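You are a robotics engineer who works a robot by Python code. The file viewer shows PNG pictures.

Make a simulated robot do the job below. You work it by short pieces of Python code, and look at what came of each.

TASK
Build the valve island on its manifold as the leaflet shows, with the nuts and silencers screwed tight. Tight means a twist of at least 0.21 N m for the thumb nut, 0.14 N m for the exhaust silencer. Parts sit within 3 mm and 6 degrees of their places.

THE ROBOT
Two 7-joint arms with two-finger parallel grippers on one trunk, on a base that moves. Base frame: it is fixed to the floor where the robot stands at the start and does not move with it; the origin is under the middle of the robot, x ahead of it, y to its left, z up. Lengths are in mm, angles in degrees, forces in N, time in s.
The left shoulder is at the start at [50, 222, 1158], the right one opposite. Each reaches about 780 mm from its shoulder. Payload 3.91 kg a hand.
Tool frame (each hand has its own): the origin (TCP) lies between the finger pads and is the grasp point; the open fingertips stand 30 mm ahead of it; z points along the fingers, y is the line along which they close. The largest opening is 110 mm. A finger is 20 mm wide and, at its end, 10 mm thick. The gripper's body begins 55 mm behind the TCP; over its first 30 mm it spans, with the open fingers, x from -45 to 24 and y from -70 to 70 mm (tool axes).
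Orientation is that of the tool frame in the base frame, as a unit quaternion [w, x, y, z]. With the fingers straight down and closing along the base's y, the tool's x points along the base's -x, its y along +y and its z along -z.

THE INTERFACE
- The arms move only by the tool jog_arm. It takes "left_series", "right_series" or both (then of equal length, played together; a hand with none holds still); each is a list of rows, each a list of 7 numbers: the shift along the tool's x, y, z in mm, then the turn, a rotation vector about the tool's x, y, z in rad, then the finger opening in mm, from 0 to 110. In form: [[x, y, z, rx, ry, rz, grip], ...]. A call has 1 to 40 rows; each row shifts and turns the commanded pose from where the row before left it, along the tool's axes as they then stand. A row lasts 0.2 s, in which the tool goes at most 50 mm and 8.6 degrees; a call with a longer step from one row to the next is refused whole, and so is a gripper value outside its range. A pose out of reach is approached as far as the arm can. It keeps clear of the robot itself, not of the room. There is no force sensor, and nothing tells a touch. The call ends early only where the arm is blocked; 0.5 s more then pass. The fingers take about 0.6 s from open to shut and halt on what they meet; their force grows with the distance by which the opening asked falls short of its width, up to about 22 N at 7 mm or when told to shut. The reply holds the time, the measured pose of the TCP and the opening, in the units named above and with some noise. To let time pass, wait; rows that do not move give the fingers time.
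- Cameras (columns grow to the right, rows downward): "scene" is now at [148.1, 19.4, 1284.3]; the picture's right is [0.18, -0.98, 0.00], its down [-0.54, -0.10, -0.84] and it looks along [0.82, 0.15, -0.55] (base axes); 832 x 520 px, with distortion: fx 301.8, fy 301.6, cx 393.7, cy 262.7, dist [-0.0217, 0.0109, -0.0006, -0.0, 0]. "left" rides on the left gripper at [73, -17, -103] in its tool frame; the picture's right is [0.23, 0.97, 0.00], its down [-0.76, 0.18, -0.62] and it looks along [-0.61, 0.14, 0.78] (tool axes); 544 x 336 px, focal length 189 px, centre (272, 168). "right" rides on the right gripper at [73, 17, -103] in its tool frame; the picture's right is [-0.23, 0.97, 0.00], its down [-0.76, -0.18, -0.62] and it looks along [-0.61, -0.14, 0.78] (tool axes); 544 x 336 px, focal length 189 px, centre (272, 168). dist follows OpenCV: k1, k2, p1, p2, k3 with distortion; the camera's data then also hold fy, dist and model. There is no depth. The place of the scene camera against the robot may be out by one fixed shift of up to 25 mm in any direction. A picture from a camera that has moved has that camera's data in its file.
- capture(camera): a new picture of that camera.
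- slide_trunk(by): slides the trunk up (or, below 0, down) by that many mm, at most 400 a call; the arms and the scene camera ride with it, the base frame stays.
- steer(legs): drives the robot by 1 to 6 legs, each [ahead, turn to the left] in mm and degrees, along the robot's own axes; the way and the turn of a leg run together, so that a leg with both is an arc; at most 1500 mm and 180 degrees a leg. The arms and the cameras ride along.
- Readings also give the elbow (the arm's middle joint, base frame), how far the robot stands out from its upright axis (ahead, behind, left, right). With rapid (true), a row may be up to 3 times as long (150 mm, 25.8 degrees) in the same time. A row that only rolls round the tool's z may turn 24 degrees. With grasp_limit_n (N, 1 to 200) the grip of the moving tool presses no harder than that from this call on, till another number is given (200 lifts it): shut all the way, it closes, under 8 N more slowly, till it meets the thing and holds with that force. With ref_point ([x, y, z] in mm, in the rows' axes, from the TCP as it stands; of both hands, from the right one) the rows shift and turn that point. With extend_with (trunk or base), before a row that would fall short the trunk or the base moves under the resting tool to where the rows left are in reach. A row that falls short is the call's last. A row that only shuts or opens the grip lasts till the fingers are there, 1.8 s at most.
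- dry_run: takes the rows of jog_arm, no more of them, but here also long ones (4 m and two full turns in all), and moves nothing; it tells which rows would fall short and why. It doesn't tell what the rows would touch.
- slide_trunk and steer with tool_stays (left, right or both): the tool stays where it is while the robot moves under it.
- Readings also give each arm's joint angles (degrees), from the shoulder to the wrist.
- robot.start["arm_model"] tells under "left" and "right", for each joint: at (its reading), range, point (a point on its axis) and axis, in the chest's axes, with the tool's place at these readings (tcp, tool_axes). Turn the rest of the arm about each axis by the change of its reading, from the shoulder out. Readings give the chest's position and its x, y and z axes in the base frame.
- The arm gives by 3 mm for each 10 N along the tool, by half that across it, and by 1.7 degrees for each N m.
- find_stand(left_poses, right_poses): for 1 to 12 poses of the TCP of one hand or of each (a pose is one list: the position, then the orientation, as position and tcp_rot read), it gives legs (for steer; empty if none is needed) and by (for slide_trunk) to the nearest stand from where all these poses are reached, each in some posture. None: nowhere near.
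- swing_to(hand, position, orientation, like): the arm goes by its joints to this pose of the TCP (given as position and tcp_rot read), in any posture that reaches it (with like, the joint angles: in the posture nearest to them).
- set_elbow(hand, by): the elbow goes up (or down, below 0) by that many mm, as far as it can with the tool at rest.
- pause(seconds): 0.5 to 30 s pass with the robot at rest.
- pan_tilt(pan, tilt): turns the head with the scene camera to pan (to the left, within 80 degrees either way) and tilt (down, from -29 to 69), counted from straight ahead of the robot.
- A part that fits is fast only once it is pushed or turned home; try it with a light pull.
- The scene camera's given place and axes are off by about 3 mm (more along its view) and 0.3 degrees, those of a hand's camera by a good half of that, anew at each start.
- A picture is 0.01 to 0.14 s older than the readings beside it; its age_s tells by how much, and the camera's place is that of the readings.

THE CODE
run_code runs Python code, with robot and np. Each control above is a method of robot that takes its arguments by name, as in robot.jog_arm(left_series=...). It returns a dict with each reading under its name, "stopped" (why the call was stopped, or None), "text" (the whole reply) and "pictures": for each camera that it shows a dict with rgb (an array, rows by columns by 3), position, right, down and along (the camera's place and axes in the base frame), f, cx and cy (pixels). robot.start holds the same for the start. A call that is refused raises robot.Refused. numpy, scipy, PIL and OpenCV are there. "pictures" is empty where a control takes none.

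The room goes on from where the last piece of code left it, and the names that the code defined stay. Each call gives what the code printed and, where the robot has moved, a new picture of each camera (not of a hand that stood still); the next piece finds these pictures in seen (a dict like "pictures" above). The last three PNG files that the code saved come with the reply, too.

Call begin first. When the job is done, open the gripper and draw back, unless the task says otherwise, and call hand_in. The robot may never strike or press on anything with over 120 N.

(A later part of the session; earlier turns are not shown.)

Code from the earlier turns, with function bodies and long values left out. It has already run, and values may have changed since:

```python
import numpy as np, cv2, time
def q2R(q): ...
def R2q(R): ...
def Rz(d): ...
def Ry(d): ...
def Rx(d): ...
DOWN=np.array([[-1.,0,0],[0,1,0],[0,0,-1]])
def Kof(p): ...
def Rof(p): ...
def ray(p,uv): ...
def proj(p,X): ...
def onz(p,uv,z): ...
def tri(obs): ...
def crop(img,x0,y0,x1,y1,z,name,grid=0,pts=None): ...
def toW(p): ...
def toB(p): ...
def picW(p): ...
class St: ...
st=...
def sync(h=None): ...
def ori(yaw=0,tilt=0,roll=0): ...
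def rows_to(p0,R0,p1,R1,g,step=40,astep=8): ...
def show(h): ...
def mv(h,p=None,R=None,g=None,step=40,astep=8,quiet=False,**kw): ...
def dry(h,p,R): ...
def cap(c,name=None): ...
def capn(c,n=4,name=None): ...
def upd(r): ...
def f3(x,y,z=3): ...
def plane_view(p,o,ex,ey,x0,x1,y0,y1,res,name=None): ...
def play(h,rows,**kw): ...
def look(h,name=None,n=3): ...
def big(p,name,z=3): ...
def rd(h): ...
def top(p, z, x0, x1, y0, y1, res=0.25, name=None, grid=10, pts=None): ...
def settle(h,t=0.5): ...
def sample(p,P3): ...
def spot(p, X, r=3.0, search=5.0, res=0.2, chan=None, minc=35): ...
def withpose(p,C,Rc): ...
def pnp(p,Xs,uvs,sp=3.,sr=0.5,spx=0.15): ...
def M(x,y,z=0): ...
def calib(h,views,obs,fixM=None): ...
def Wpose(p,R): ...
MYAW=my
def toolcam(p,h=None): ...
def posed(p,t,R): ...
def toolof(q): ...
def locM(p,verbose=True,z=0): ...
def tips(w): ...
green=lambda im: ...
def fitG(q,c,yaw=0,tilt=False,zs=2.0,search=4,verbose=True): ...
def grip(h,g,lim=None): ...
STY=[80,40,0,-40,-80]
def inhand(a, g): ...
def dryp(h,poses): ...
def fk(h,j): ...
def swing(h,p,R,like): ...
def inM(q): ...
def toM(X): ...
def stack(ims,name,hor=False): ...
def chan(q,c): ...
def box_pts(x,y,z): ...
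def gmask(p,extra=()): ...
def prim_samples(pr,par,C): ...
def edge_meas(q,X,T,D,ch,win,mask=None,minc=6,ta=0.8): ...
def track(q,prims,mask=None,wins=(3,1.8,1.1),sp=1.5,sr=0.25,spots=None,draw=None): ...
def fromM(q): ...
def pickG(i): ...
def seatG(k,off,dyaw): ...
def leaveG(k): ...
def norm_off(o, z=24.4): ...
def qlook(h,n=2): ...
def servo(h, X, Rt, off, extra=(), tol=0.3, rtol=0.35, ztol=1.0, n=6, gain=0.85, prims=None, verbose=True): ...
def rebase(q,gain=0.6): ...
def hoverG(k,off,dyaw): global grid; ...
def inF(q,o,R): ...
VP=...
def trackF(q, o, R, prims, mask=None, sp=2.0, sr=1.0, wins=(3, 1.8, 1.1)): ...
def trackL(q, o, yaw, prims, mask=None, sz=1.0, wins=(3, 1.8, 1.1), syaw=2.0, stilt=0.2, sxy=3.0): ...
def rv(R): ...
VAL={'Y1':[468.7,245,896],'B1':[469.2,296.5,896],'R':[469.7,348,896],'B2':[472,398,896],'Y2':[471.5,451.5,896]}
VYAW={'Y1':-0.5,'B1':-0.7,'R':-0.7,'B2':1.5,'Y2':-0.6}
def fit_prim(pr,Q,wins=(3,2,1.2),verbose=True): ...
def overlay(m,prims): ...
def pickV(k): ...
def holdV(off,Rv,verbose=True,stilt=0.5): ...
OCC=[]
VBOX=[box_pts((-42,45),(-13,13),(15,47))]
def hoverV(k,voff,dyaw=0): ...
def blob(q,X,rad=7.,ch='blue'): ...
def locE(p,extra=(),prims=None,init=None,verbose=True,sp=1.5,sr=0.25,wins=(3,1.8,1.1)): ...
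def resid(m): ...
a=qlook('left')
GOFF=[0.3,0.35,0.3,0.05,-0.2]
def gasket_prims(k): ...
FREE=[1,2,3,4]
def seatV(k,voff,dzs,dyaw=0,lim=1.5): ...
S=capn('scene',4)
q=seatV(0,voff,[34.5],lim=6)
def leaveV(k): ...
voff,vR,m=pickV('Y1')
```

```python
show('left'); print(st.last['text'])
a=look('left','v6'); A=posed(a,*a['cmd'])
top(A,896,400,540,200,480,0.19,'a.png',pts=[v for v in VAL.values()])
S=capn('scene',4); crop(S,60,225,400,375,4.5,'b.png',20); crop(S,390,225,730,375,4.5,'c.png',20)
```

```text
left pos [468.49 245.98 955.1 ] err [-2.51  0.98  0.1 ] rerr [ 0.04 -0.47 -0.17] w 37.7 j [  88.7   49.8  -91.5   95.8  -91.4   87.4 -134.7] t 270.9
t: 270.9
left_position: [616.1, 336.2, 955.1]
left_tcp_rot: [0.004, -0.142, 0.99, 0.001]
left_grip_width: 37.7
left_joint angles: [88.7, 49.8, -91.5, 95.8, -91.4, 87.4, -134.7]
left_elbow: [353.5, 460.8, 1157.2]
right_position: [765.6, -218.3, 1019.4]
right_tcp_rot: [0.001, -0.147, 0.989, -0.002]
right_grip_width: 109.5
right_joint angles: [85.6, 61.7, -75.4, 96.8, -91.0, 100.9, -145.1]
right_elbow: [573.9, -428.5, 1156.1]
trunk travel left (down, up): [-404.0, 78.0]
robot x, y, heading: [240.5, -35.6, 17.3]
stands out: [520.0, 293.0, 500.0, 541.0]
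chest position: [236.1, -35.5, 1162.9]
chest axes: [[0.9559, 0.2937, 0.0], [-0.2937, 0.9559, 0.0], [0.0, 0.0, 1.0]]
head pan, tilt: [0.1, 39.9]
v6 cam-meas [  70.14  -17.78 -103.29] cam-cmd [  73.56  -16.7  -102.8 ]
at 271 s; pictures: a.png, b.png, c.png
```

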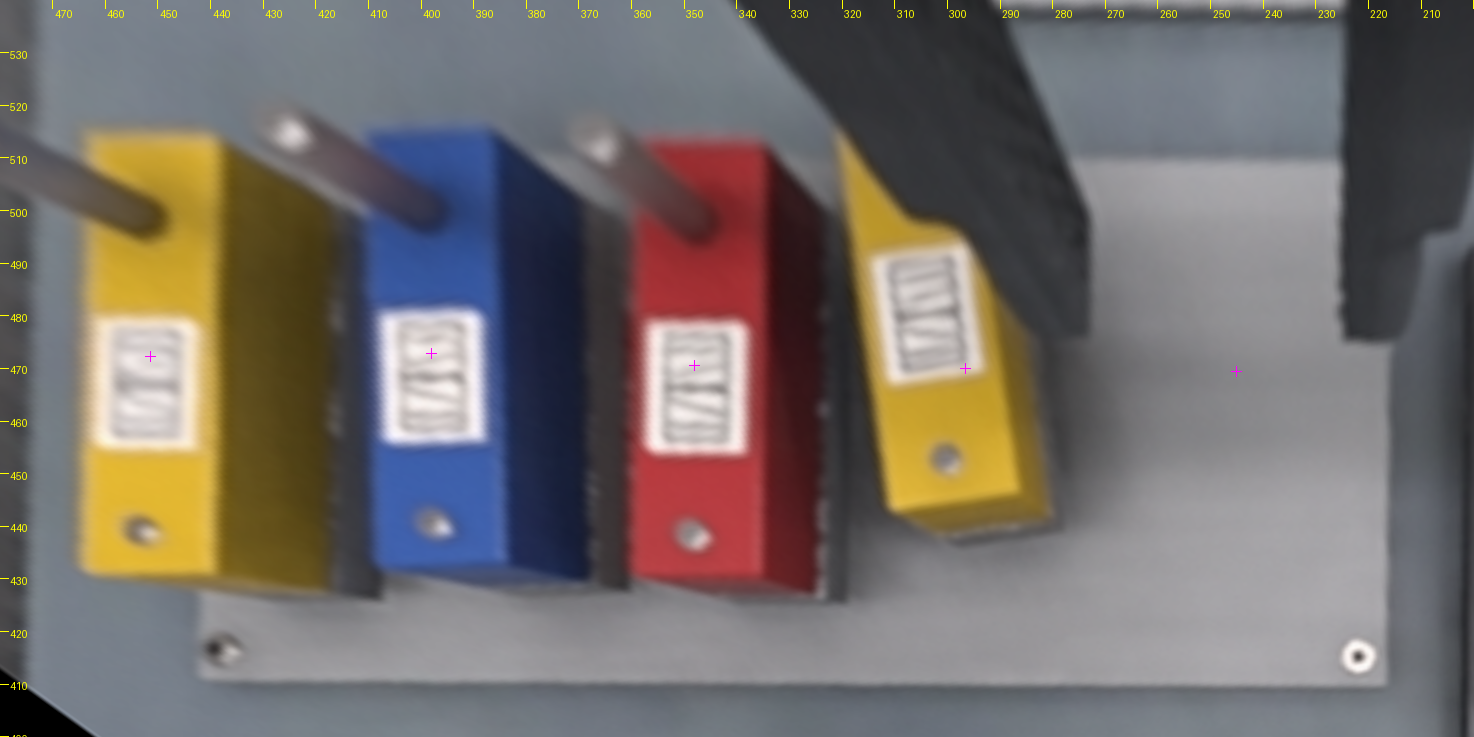

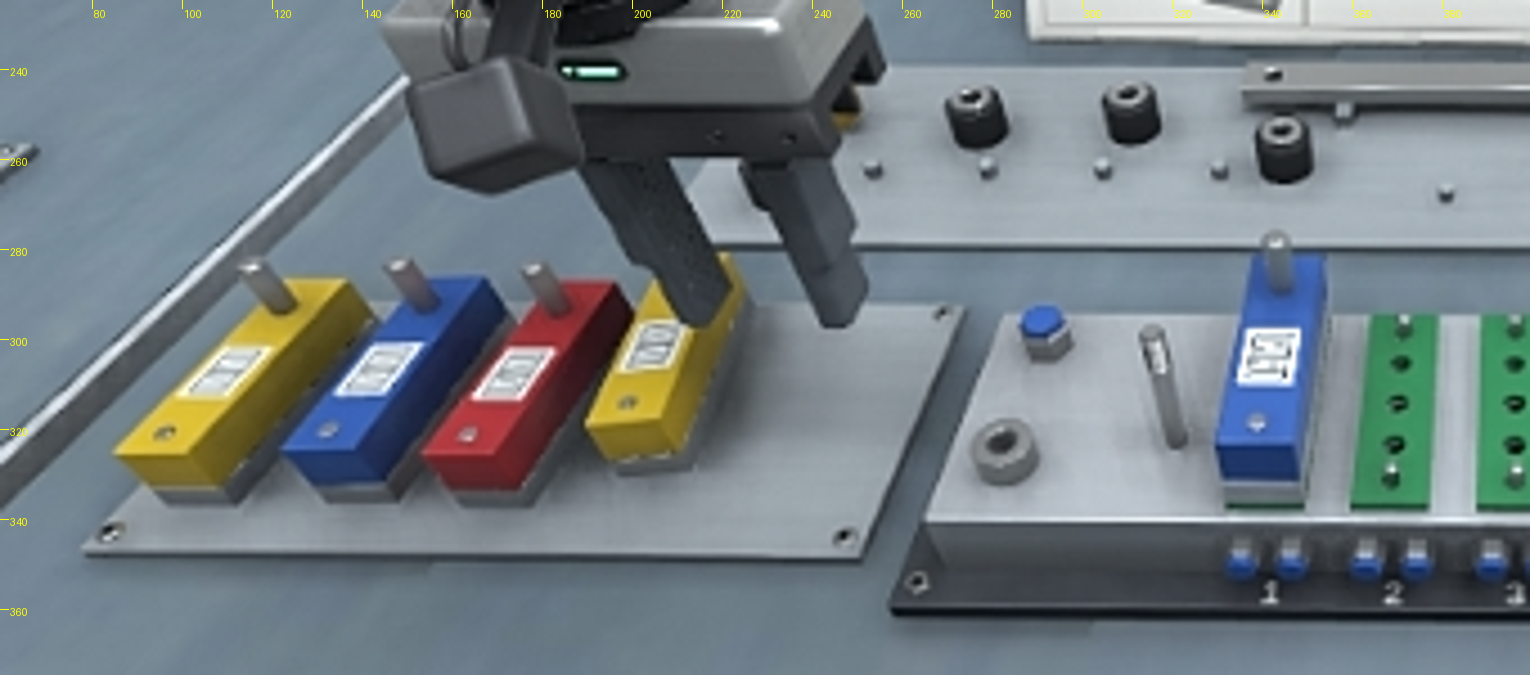

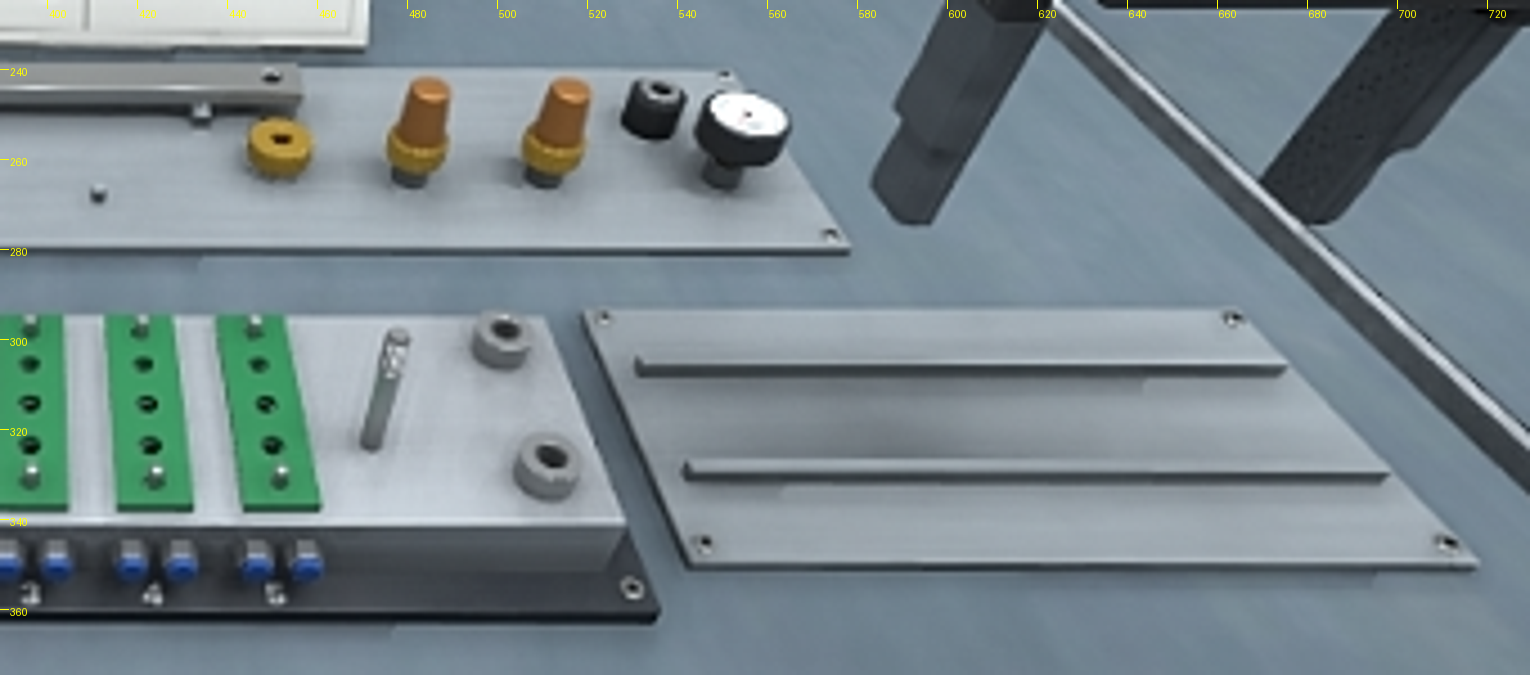

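```python
def pickV(k,g=38):
    h='left'; o=np.array(VAL[k],float); yaw=VYAW[k]; gp=lambda z: [*(o+Rz(yaw)@[1.5,0,0])[:2],z]
    mv(h,gp(st.cmd[h][0][2]),ori(yaw),g=g,step=35,quiet=True)
    for z in(960,931):
        mv(h,gp(z),ori(yaw),step=15,quiet=True); settle(h); a=qlook(h,3)
        o,R,m=trackL(posed(a,*a['cmd']),o,yaw,VP,gmask(a),sz=0.7,wins=(4,2,1.1)); yaw=rv(R)[2]; print(k,z,o,rv(R),m['n'],'%.2f'%m['rms'])
        assert m['n']>60 and m['rms']<0.45 and abs(o[2]-896)<2.5
    mv(h,gp(928),ori(yaw),step=8,quiet=True); mv(h,gp(o[2]+16),ori(yaw),step=6,quiet=True); settle(h)
    a=qlook(h,3); o,R,m=trackL(posed(a,*a['cmd']),o,yaw,VP,gmask(a),sz=0.7); assert m['n']>40 and m['rms']<0.45
    grip(h,0,200); settle(h); assert 21<st.w[h]<26
    a=qlook(h,3); o1,R1,m=trackL(posed(a,*a['cmd']),o,yaw,VP,gmask(a),sz=0.7); c,Rc=a['cmd']; print('gripped',Rc.T@(o1-c),rv(R1@Rz(-yaw)),m['n'],'%.2f'%m['rms'])
    mv(h,c+[0,0,15],step=5,quiet=True); mv(h,c+[0,0,55],step=15,quiet=True); settle(h)
    o2,R2,m=holdV(Rc.T@(o1-c),Rc.T@R1)
    return 0.5*(o2+Rc.T@(o1-c)),R2,m
mv('left',st.cmd['left'][0]*[1,1,0]+[0,0,985],step=20,quiet=True)
VAL['Y1']=np.array([486,304.5,896.]); VYAW['Y1']=7.
voff,vR,m=pickV('Y1',32)
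crop(m,210,50,330,210,5,'a.png',20,overlay(m,VP))
```

```text
Y1 960 [486.83 304.43 896.07] [-0.02  0.02  7.51] 108 0.19
Y1 931 [485.72 304.14 895.4 ] [-0.02  0.11  7.48] 106 0.25
 grip left 0 -> 24.4
gripped [ 0.93  0.04 16.51] [-0.02  0.09 -0.23] 49 0.21
in hand [ 0.87  0.02 16.54] [-0.28  0.18 -0.11] 50 0.23 sd [0.17 0.08 0.31 0.44 0.35 0.13]
at 281 s; pictures: scene, left, a.png
```

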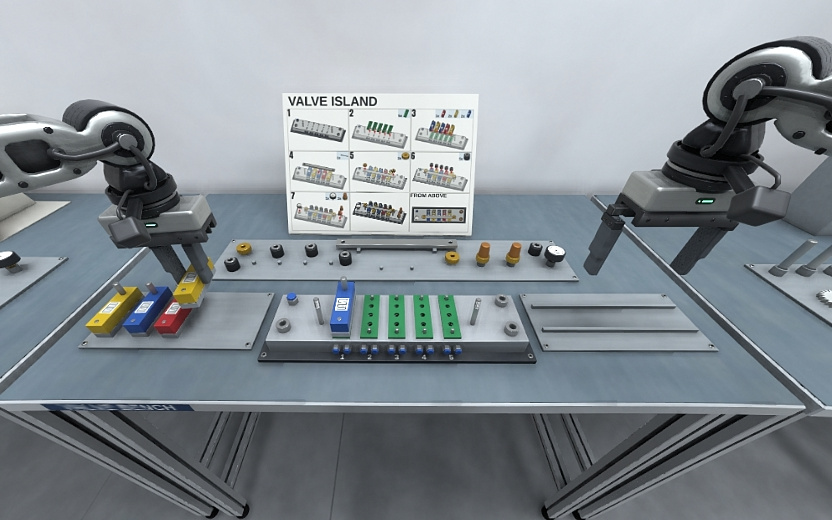

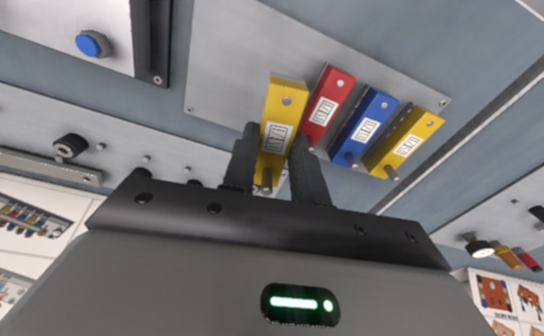

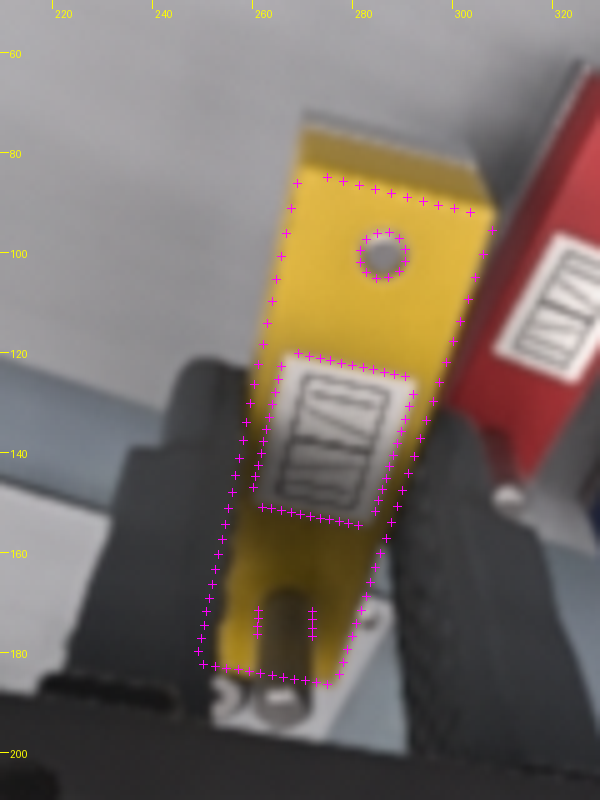

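```python
def hoverV(k,voff,dyaw=0):
    h='left'; T=M(0,STY[k]); Rt=ori(MYAW-dyaw)
    mv(h,st.cmd[h][0]*[1,1,0]+[0,0,1018],step=25,quiet=True)
    mv(h,[T[0]+1.5,T[1],1018],Rt,step=35,quiet=True)
    for dz,gain in((75,.8),(58,.6),(52,.5),(48,.4),(44,.4)):
        mv(h,T+[0,0,dz]-Rt@voff,Rt,step=15 if dz>55 else 3,quiet=True); settle(h)
        a=qlook(h); q=locE(a,VBOX); assert q['n']>100 and np.linalg.norm(q['T'][0]-st.cmd[h][0])<4; rebase(q,gain)
    t,R=q['T']; print('holes-pins',[t+R@(voff+[-s,0,31.5])-M(s,STY[k]) for s in(-33,33)])
    return q
q=hoverV(1,voff,-0.1); resid(q['M'])
q=seatV(1,voff,[41,38,35.5],-0.1)
```

```text
locE n 365 9 mad 0.23 sd [0.14 0.08 0.1 ] true [449.74  33.13 987.09] -cmd [-1.    0.9  -0.38] [-0.09 -0.54 -0.15]
locE n 340 9 mad 0.21 sd [0.11 0.07 0.07] true [451.1   33.17 969.96] -cmd [ 0.37  0.95 -0.51] [ 0.01 -0.1  -0.11]
locE n 324 9 mad 0.21 sd [0.1  0.07 0.07] true [451.3   32.18 964.69] -cmd [ 0.57 -0.04  0.22] [ 0.03 -0.11 -0.13]
locE n 310 9 mad 0.24 sd [0.1  0.08 0.07] true [450.29  32.08 960.3 ] -cmd [-0.45 -0.15 -0.16] [ 0.1  -0.11  0.39]
locE n 305 8 mad 0.26 sd [0.1  0.08 0.07] true [450.32  31.4  956.27] -cmd [-0.42 -0.82 -0.2 ] [ 0.19 -0.14  0.42]
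holes-pins [array([-0.3 , -0.97, 12.21]), array([-0.3 , -0.37, 12.38])]
{'front': (60, 0.16), 'back': (19, -0.05), 'endL': (17, -0.05), 'baseF': (52, 0.1), 'cap': (16, 0.26), 'gaugeH': (14, 0.09), 'exB': (8, -0.2), 'studL': (3, 0.75), 'studR': (14, -0.07), 'bossG': (10, 0.03), 'bossB': (7, 0.38), 'scr-11': (10, 0.18), 'gk2': (19, -0.47), 'gk3': (20, -0.47), 'gk4': (20, 0.18), 'spot': (16, 0.08)}
41 true-cmd [ 0.02 -0.57 -0.33] [ 0.19  0.38 -0.09] in hand [ 1.07  0.01 16.27] [-1.01  0.98 -0.1 ] valve [-0.25 -0.54 40.92]
38 true-cmd [ 0.14 -0.27 -0.32] [ 0.29  0.2  -0.1 ] in hand [ 1.08 -0.02 16.22] [-0.95  0.88 -0.17] valve [-0.1  -0.23 37.98]
35.5 true-cmd [-0.02 -0.17  0.54] [ 0.21  0.04 -0.12] in hand [ 0.97 -0.   16.41] [-0.91  0.7  -0.23] valve [-0.1  -0.14 36.16]
at 294 s; pictures: scene, left
```

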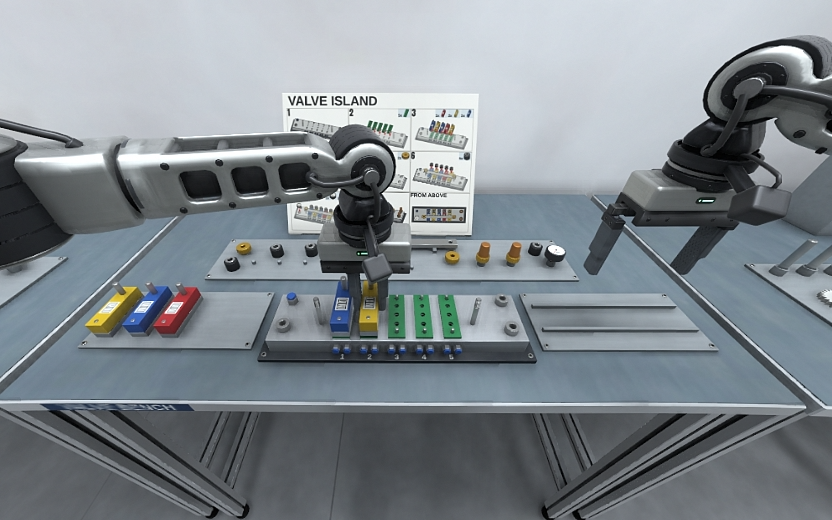

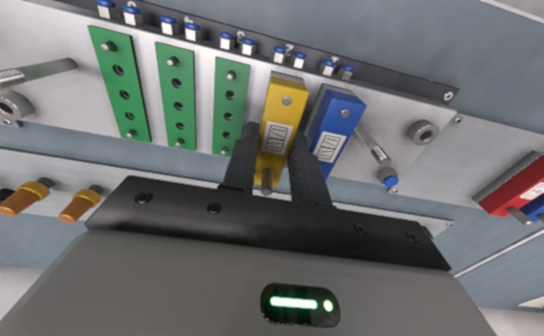

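```python
def homeV(k,voff,dyaw=0):
    q=seatV(k,voff,[33.5,31],dyaw,lim=6); t,R=q['T']; z=toM(t+R@voff)[2]
    assert z<35.8, z
    mv('left',st.cmd['left'][0]+[0,0,3.2],step=2,quiet=True); settle('left')
homeV(1,voff,-0.1); leaveV(1)
voff,vR,m=pickV('B2')
crop(m,210,50,330,210,5,'a.png',20,overlay(m,VP))
```

```text
33.5 true-cmd [0.01 0.04 0.3 ] [ 0.11  0.09 -0.13] in hand [ 1.   -0.02 16.4 ] [-0.92  0.84 -0.22] valve [-0.11  0.03 33.92]
31 true-cmd [ 0.   -0.01  2.66] [ 0.1   0.   -0.08] in hand [ 1.05  0.01 16.28] [-1.14  0.89 -0.2 ] valve [-0.15 -0.   33.9 ]
 grip left 29.5 -> 29.5
placed 2 [-0.28  0.21 33.73] [-0.34  0.08 -0.05] 104 0.24
B2 960 [473.72 399.25 897.36] [-0.01  0.01  1.67] 108 0.21
B2 931 [473.15 398.8  896.87] [-0.02  0.16  1.98] 107 0.20
 grip left 0 -> 24.6
gripped [ 1.8  -0.08 16.37] [-0.06 -0.02 -0.15] 61 0.23
in hand [ 1.76 -0.24 16.58] [-0.52  0.2  -0.63] 63 0.15 sd [0.15 0.07 0.28 0.43 0.34 0.13]
at 313 s; pictures: scene, left, a.png
```

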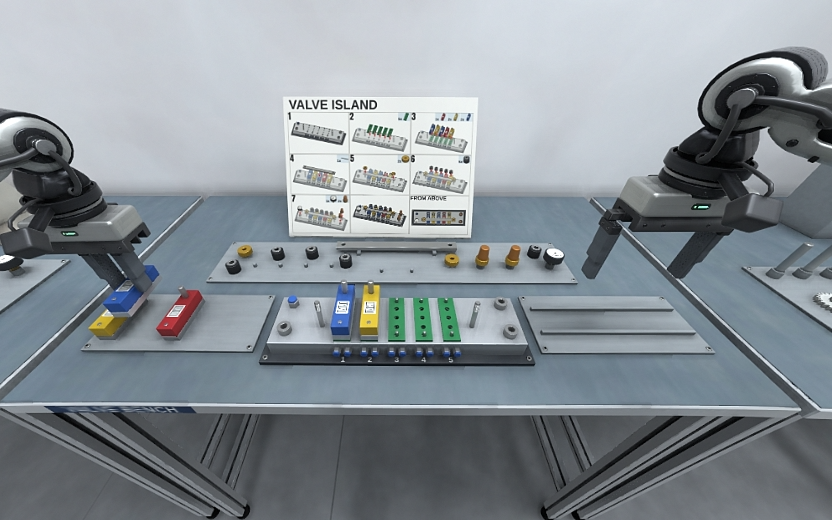

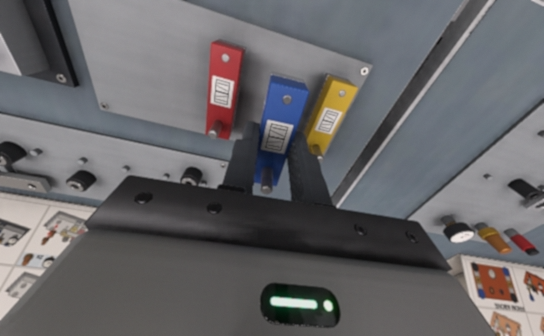

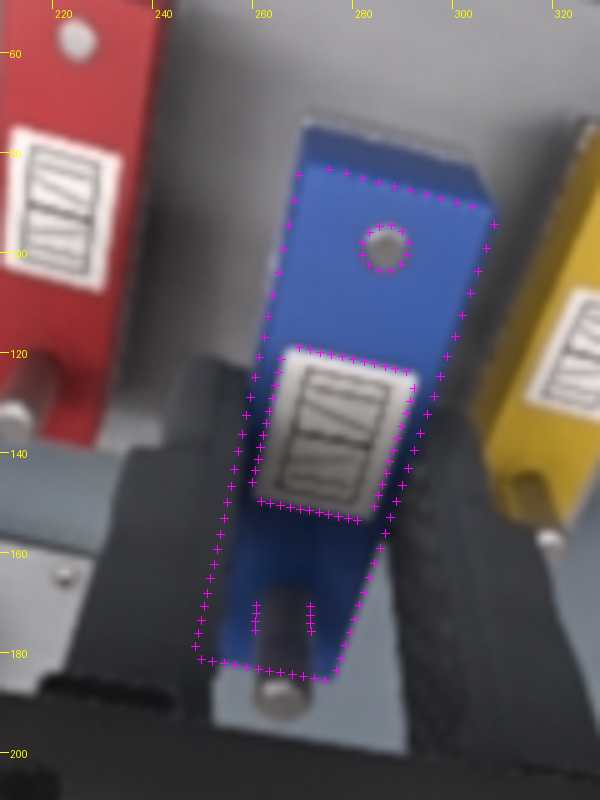

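```python
q=hoverV(2,voff,-0.3)
q=seatV(2,voff,[41,38,35.5],-0.3)
```

```text
locE n 361 10 mad 0.18 sd [0.14 0.09 0.07] true [450.81  -7.98 987.48] -cmd [-0.41 -0.4   0.07] [0.26 0.36 0.24]
locE n 349 10 mad 0.16 sd [0.11 0.07 0.07] true [452.32  -7.46 970.25] -cmd [ 1.1   0.13 -0.17] [-0.33  0.33 -0.26]
locE n 343 10 mad 0.17 sd [0.1  0.06 0.07] true [451.45  -8.17 964.24] -cmd [ 0.23 -0.58 -0.17] [ 0.12 -0.23 -0.27]
locE n 339 10 mad 0.19 sd [0.09 0.06 0.07] true [450.74  -7.61 960.42] -cmd [-0.48 -0.02 -0.  ] [ 0.09 -0.23 -0.26]
locE n 333 10 mad 0.22 sd [0.09 0.06 0.07] true [451.14  -7.61 956.4 ] -cmd [-0.08 -0.03 -0.02] [0.02 0.23 0.21]
holes-pins [array([-0.27, -0.31, 12.62]), array([-0.27,  0.28, 12.36])]
41 true-cmd [0.11 0.04 0.41] [0.03 0.25 0.22] in hand [ 1.87 -0.28 16.27] [-1.01  0.39 -0.71] valve [-0.05 -0.09 41.61]
38 true-cmd [ 0.07  0.14 -0.16] [0.04 0.27 0.22] in hand [ 1.84 -0.12 16.33] [-1.06  0.26 -0.38] valve [-0.06  0.18 37.98]
35.5 true-cmd [0.07 0.18 0.1 ] [0.05 0.29 0.22] in hand [ 1.82 -0.34 16.38] [-1.37  0.21 -0.82] valve [-0.05 -0.   35.7 ]
at 327 s; pictures: scene, left
```

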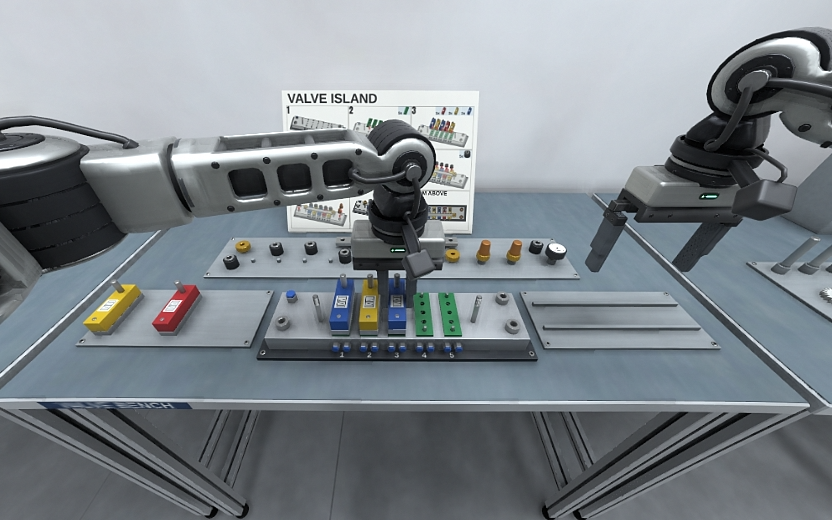

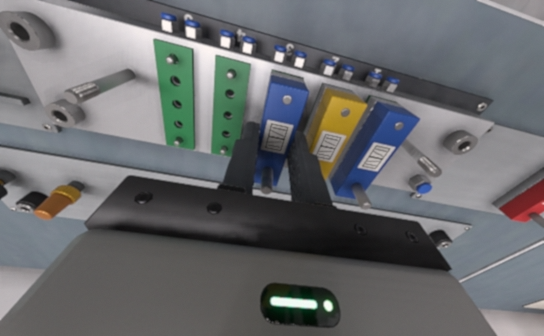

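```python
homeV(2,voff,-0.3); leaveV(2)
voff,vR,m=pickV('R')
crop(m,210,50,330,210,5,'a.png',20,overlay(m,VP))
```

```text
33.5 true-cmd [0.03 0.09 1.24] [0.05 0.21 0.22] in hand [ 1.83 -0.3  16.37] [-1.35  0.36 -0.73] valve [-0.08 -0.04 34.84]
31 true-cmd [0.04 0.15 3.71] [-0.01  0.21  0.21] in hand [ 1.87 -0.28 16.31] [-1.2   0.33 -0.69] valve [-0.12  0.01 34.88]
 grip left 29.5 -> 29.5
placed 3 [-0.4  -0.25 35.11] [-0.23  0.55  0.09] 106 0.20
R 960 [472.34 348.36 897.  ] [-0.05 -0.01 -0.74] 110 0.16
R 931 [472.23 348.89 896.99] [-0.06  0.09 -0.93] 110 0.16
 grip left 0 -> 24.4
gripped [ 1.51 -0.25 16.42] [-0.1   0.01  0.06] 59 0.28
in hand [ 1.41 -0.23 16.58] [-0.67 -0.11  0.02] 59 0.29 sd [0.17 0.08 0.3  0.43 0.37 0.14]
at 345 s; pictures: scene, left, a.png
```

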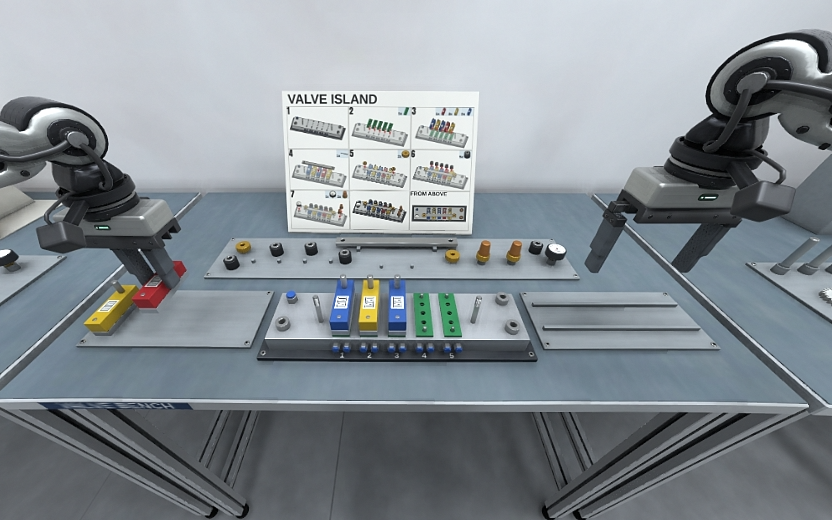

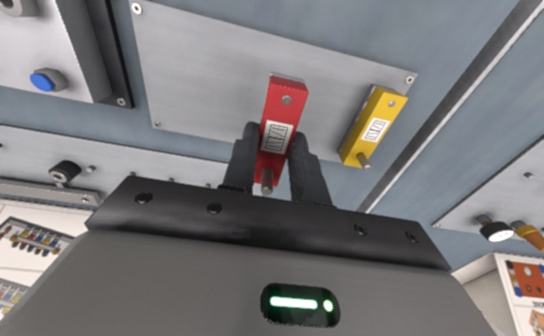

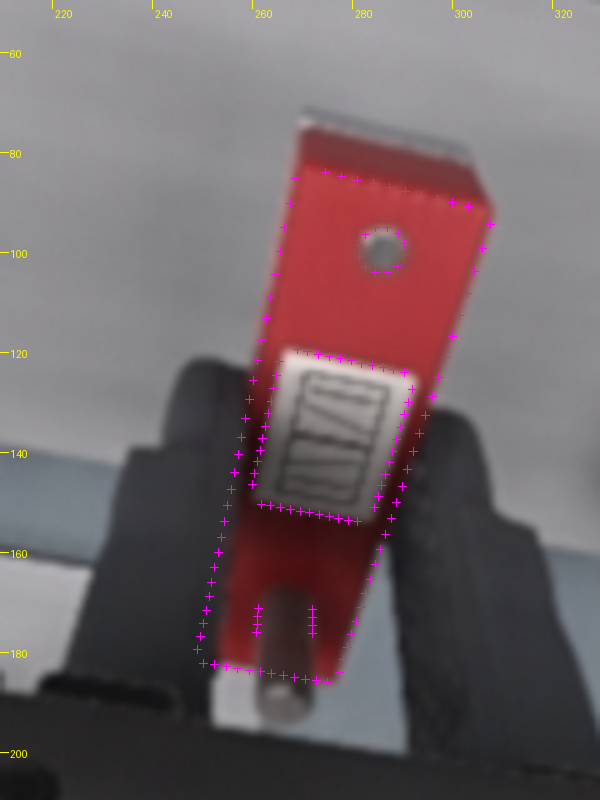

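```python
q=hoverV(3,voff,-0.05)
q=seatV(3,voff,[41,38,35.5],-0.05)
```

```text
locE n 337 8 mad 0.18 sd [0.16 0.09 0.08] true [450.74 -48.25 987.53] -cmd [ 0.22 -0.74  0.08] [ 0.11  0.05 -0.04]
locE n 329 8 mad 0.16 sd [0.12 0.07 0.07] true [450.27 -47.41 970.78] -cmd [-0.25  0.1   0.33] [ 0.12  0.07 -0.03]
locE n 323 8 mad 0.15 sd [0.11 0.07 0.07] true [450.22 -47.24 964.19] -cmd [-0.29  0.27 -0.25] [-0.35  0.1  -0.04]
locE n 321 8 mad 0.15 sd [0.1  0.06 0.07] true [451.07 -47.36 960.72] -cmd [0.55 0.15 0.28] [-0.34  0.12 -0.05]
locE n 321 8 mad 0.15 sd [0.1  0.06 0.07] true [450.39 -47.47 956.06] -cmd [-0.13  0.04 -0.39] [ 0.14  0.12 -0.03]
holes-pins [array([-0.23,  0.15, 12.19]), array([-0.23,  0.17, 12.04])]
41 true-cmd [-0.14 -0.97  0.16] [ 0.14  0.08 -0.04] in hand [ 1.66 -0.24 16.16] [-1.23  0.52 -0.15] valve [-0.35 -0.93 41.5 ]
38 true-cmd [ 0.03 -0.71 -0.54] [ 0.15  0.11 -0.03] in hand [ 1.62 -0.26 16.11] [-1.32  0.24 -0.26] valve [-0.15 -0.69 37.85]
35.5 true-cmd [ 0.15 -0.66 -0.5 ] [ 0.16  0.11 -0.03] in hand [ 1.61 -0.31 16.21] [-0.84  0.36 -0.4 ] valve [-0.02 -0.69 35.29]
at 359 s; pictures: scene, left
```

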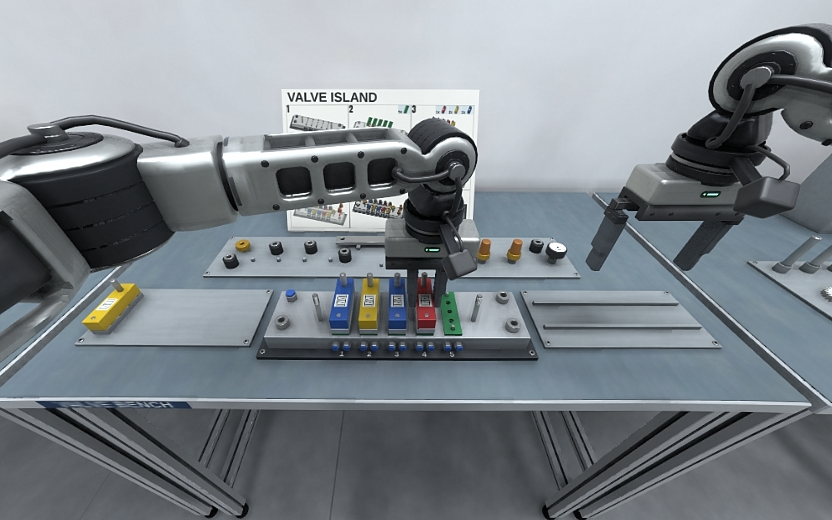

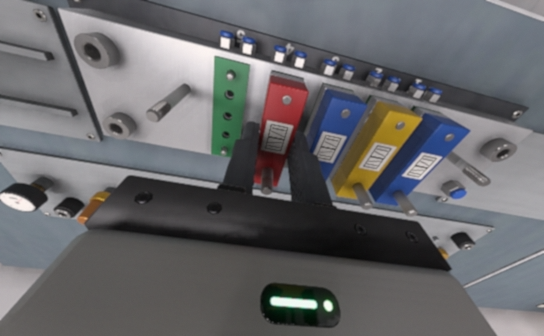

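```python
homeV(3,voff,-0.05); leaveV(3)
n,txt=dryp('left',[([474,452,1015],ori(-1)),([474,452,910],ori(-1))]); print(txt)
assert 'every row' in txt
VAL['Y2']=np.array([473,452.3,896.]); VYAW['Y2']=-0.9
voff,vR,m=pickV('Y2'); show('left')
crop(m,210,50,330,210,5,'a.png',20,overlay(m,VP))
```

```text
33.5 true-cmd [ 0.16 -0.63  0.7 ] [ 0.16  0.02 -0.05] in hand [ 1.64 -0.3  16.08] [-1.3   0.25 -0.34] valve [-0.02 -0.65 34.63]
31 true-cmd [ 0.18 -0.65  3.14] [ 0.11  0.01 -0.04] in hand [ 1.61 -0.24 16.15] [-0.98  0.22 -0.28] valve [ 0.04 -0.61 34.49]
 grip left 29.5 -> 29.7
placed 4 [-0.01 -0.33 34.58] [-0.21  0.5   0.12] 107 0.15
every row is in reach
Y2 960 [472.92 453.93 895.45] [-0.04  0.01 -0.94] 107 0.17
Y2 931 [473.82 453.43 895.51] [-0.05 -0.06 -0.91] 103 0.20
 grip left 0 -> 24.7
gripped [ 1.85 -0.03 16.78] [-0.06  0.01 -0.16] 57 0.20
in hand [ 1.88  0.   16.78] [-0.36  0.2  -0.1 ] 57 0.18 sd [0.16 0.07 0.29 0.43 0.34 0.12]
left pos [473.9  451.47 967.1 ] err [-1.42 -1.93  0.59] rerr [-0.13 -0.1   0.24] w 24.7 j [  87.5   65.8  -86.3   77.   -91.2   90.9 -169.7] t 378.8
at 379 s; pictures: scene, left, a.png
```

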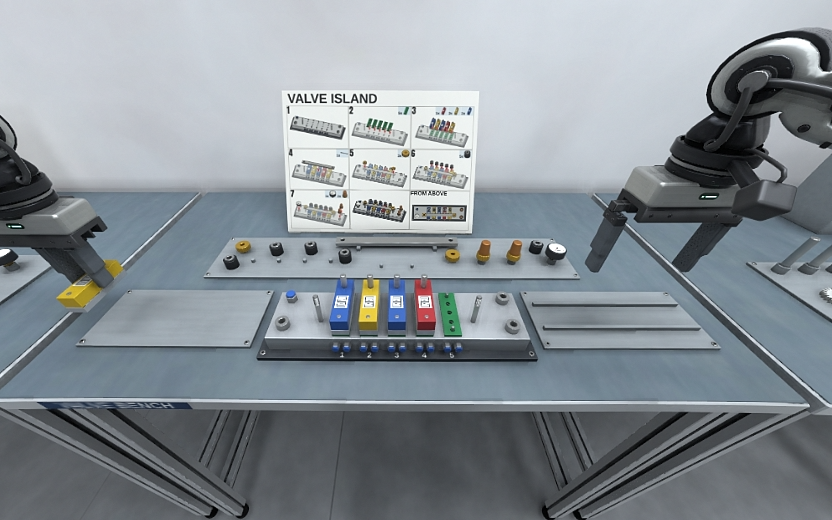

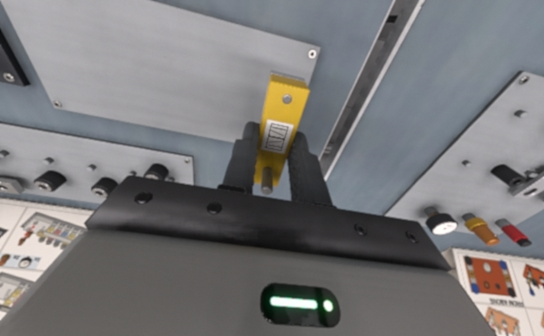

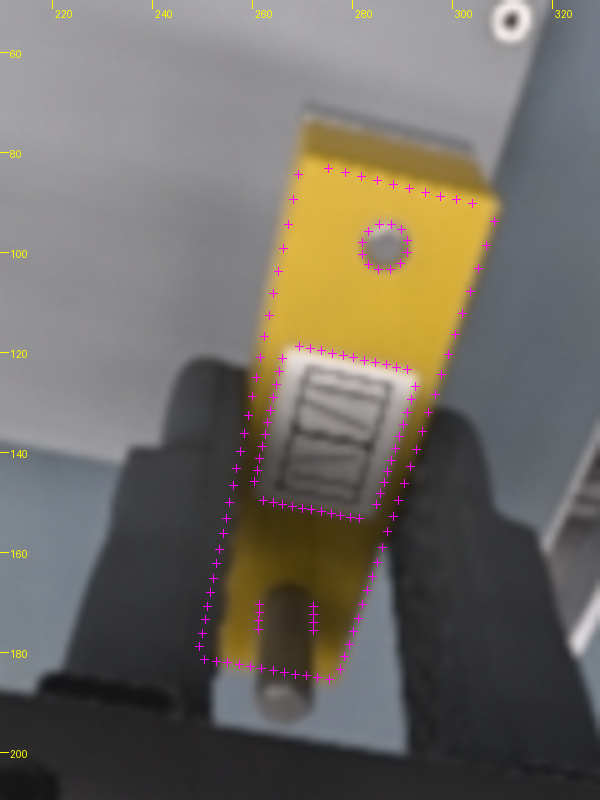

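```python
FREE=[]
q=hoverV(4,voff,-0.1)
q=seatV(4,voff,[41,38,35.5],-0.1)
```

```text
locE n 313 6 mad 0.19 sd [0.2  0.09 0.11] true [451.07 -89.2  987.4 ] -cmd [ 0.54 -1.47 -0.32] [0.12 0.09 0.24]
locE n 297 6 mad 0.19 sd [0.18 0.09 0.11] true [450.81 -87.74 970.62] -cmd [ 0.29 -0.01 -0.11] [0.12 0.1  0.21]
locE n 292 6 mad 0.17 sd [0.16 0.08 0.11] true [450.71 -87.11 964.73] -cmd [0.19 0.62 0.  ] [ 0.1  -0.19 -0.09]
locE n 293 6 mad 0.16 sd [0.15 0.07 0.11] true [450.26 -88.18 961.26] -cmd [-0.26 -0.45  0.53] [ 0.13 -0.15 -0.11]
locE n 283 6 mad 0.19 sd [0.14 0.07 0.09] true [450.5  -88.13 956.78] -cmd [-0.02 -0.4   0.05] [ 0.06 -0.16 -0.1 ]
holes-pins [array([ 0.11, -0.34, 12.45]), array([ 0.11, -0.35, 12.64])]
41 true-cmd [ 0.05 -0.13  0.69] [-0.46 -0.15 -0.1 ] in hand [ 1.94 -0.06 16.57] [-0.61  0.53 -0.29] valve [ 0.02 -0.3  41.89]
38 true-cmd [ 0.16 -0.    0.01] [-0.53 -0.17 -0.12] in hand [ 2.   -0.03 16.56] [-0.46  0.74 -0.16] valve [ 0.08 -0.16 38.23]
35.5 true-cmd [ 0.23 -0.1   0.15] [-0.54 -0.12 -0.13] in hand [ 1.91 -0.03 16.65] [-0.43  0.55 -0.26] valve [ 0.22 -0.26 35.77]
at 394 s; pictures: scene, left
```

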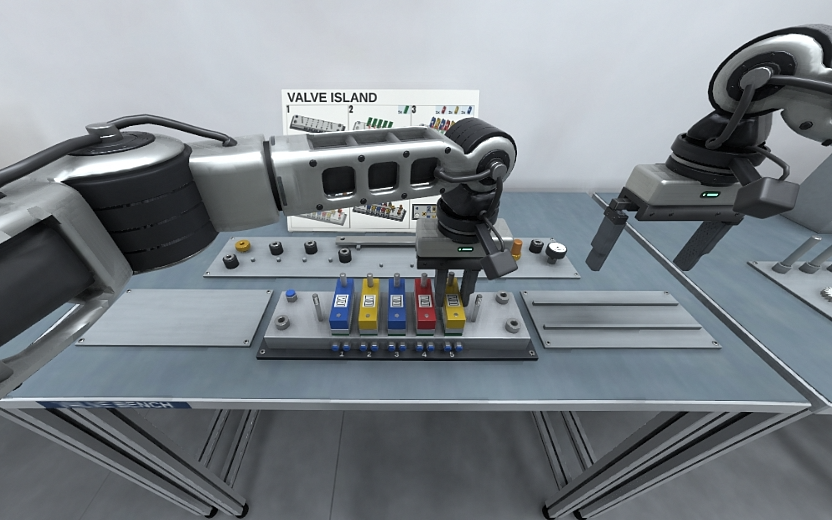

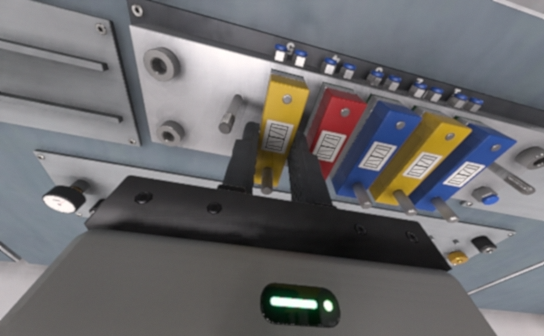

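```python
homeV(4,voff,-0.1); leaveV(4)
mv('left',[430,330,1040],ori(),g=110,step=35,quiet=True)
mv('left',[330,400,1060],ori(-55,25),step=25); settle('left'); a=look('left','body1')
big(a,'a.png')
S=capn('scene',4); crop(S,250,260,545,370,5,'b.png',20)
```

```text
33.5 true-cmd [ 0.25 -0.13 -0.08] [-0.5  -0.12 -0.13] in hand [ 1.93 -0.07 16.66] [-0.23  0.4  -0.33] valve [ 0.22 -0.32 33.55]
31 true-cmd [ 0.42 -0.18  2.14] [-0.49  0.05 -0.09] in hand [ 1.88 -0.05 16.71] [-0.54  0.36 -0.34] valve [ 0.38 -0.35 33.21]
 grip left 29.5 -> 29.4
placed 5 [ 0.16 -0.37 33.86] [-0.1   0.06 -0.31] 103 0.22
[('left hand out of reach, approached as far as the arm can', 'row 4 (row 4: joint 7 at its end (1 is at the shoulder); short by 6.0 mm and 3.0 degrees)')]
left pos [ 383.84  362.1  1048.4 ] err [ 53.84 -37.9  -11.6 ] rerr [ 6.02 12.3  29.77] w 109.9 j [  90.2   82.3  -73.7  113.1  -81.8   93.  -172.5] t 406.3
Traceback (most recent call last):
  File "code69", line 4, in <module>
    mv('left',[330,400,1060],ori(-55,25),step=25); settle('left'); a=look('left','body1')
    ~~^^^^^^^^^^^^^^^^^^^^^^^^^^^^^^^^^^^^^^^^^^^
RuntimeError: stopped
at 406 s; pictures: scene, left
```

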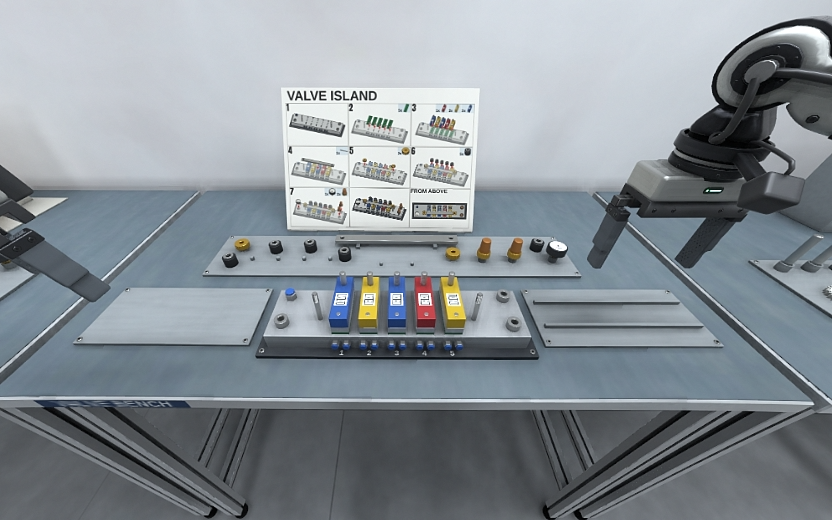

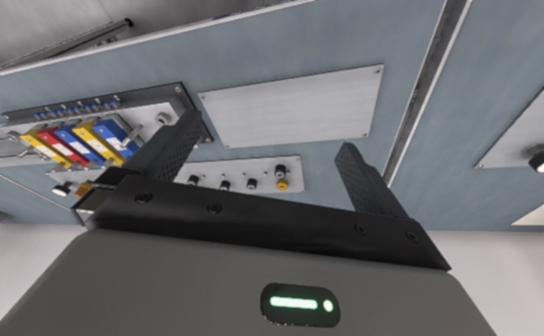

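```python
mv('left',[430,330,1060],ori(40),step=25,quiet=True); mv('left',[430,330,1060],ori(140),quiet=True)
mv('left',[400,350,1060],ori(235,25),step=25); settle('left'); a=look('left','body1')
big(a,'a.png')
mv('left',[400,200,1060],ori(205,25),step=25); settle('left'); a=look('left','body2')
big(a,'b.png')
```

```text
left pos [ 399.58  348.61 1058.4 ] err [-0.42 -1.39 -1.6 ] rerr [0.19 0.31 0.09] w 109.9 j [ 95.4  68.  -82.1  87.9 -63.1 108.2  82.2] t 414.7
body1 cam-meas [  73.79  -16.88 -103.86] cam-cmd [  73.21  -16.28 -101.78]
left pos [ 400.95  196.77 1058.2 ] err [ 0.95 -3.23 -1.8 ] rerr [0.33 0.14 0.17] w 109.9 j [ 95.6  46.2 -83.4  92.6 -60.8 107.3  78.2] t 417.0
body2 cam-meas [  73.69  -19.65 -103.27] cam-cmd [  73.74  -16.11 -101.47]
at 418 s; pictures: scene, left, a.png, b.png
```

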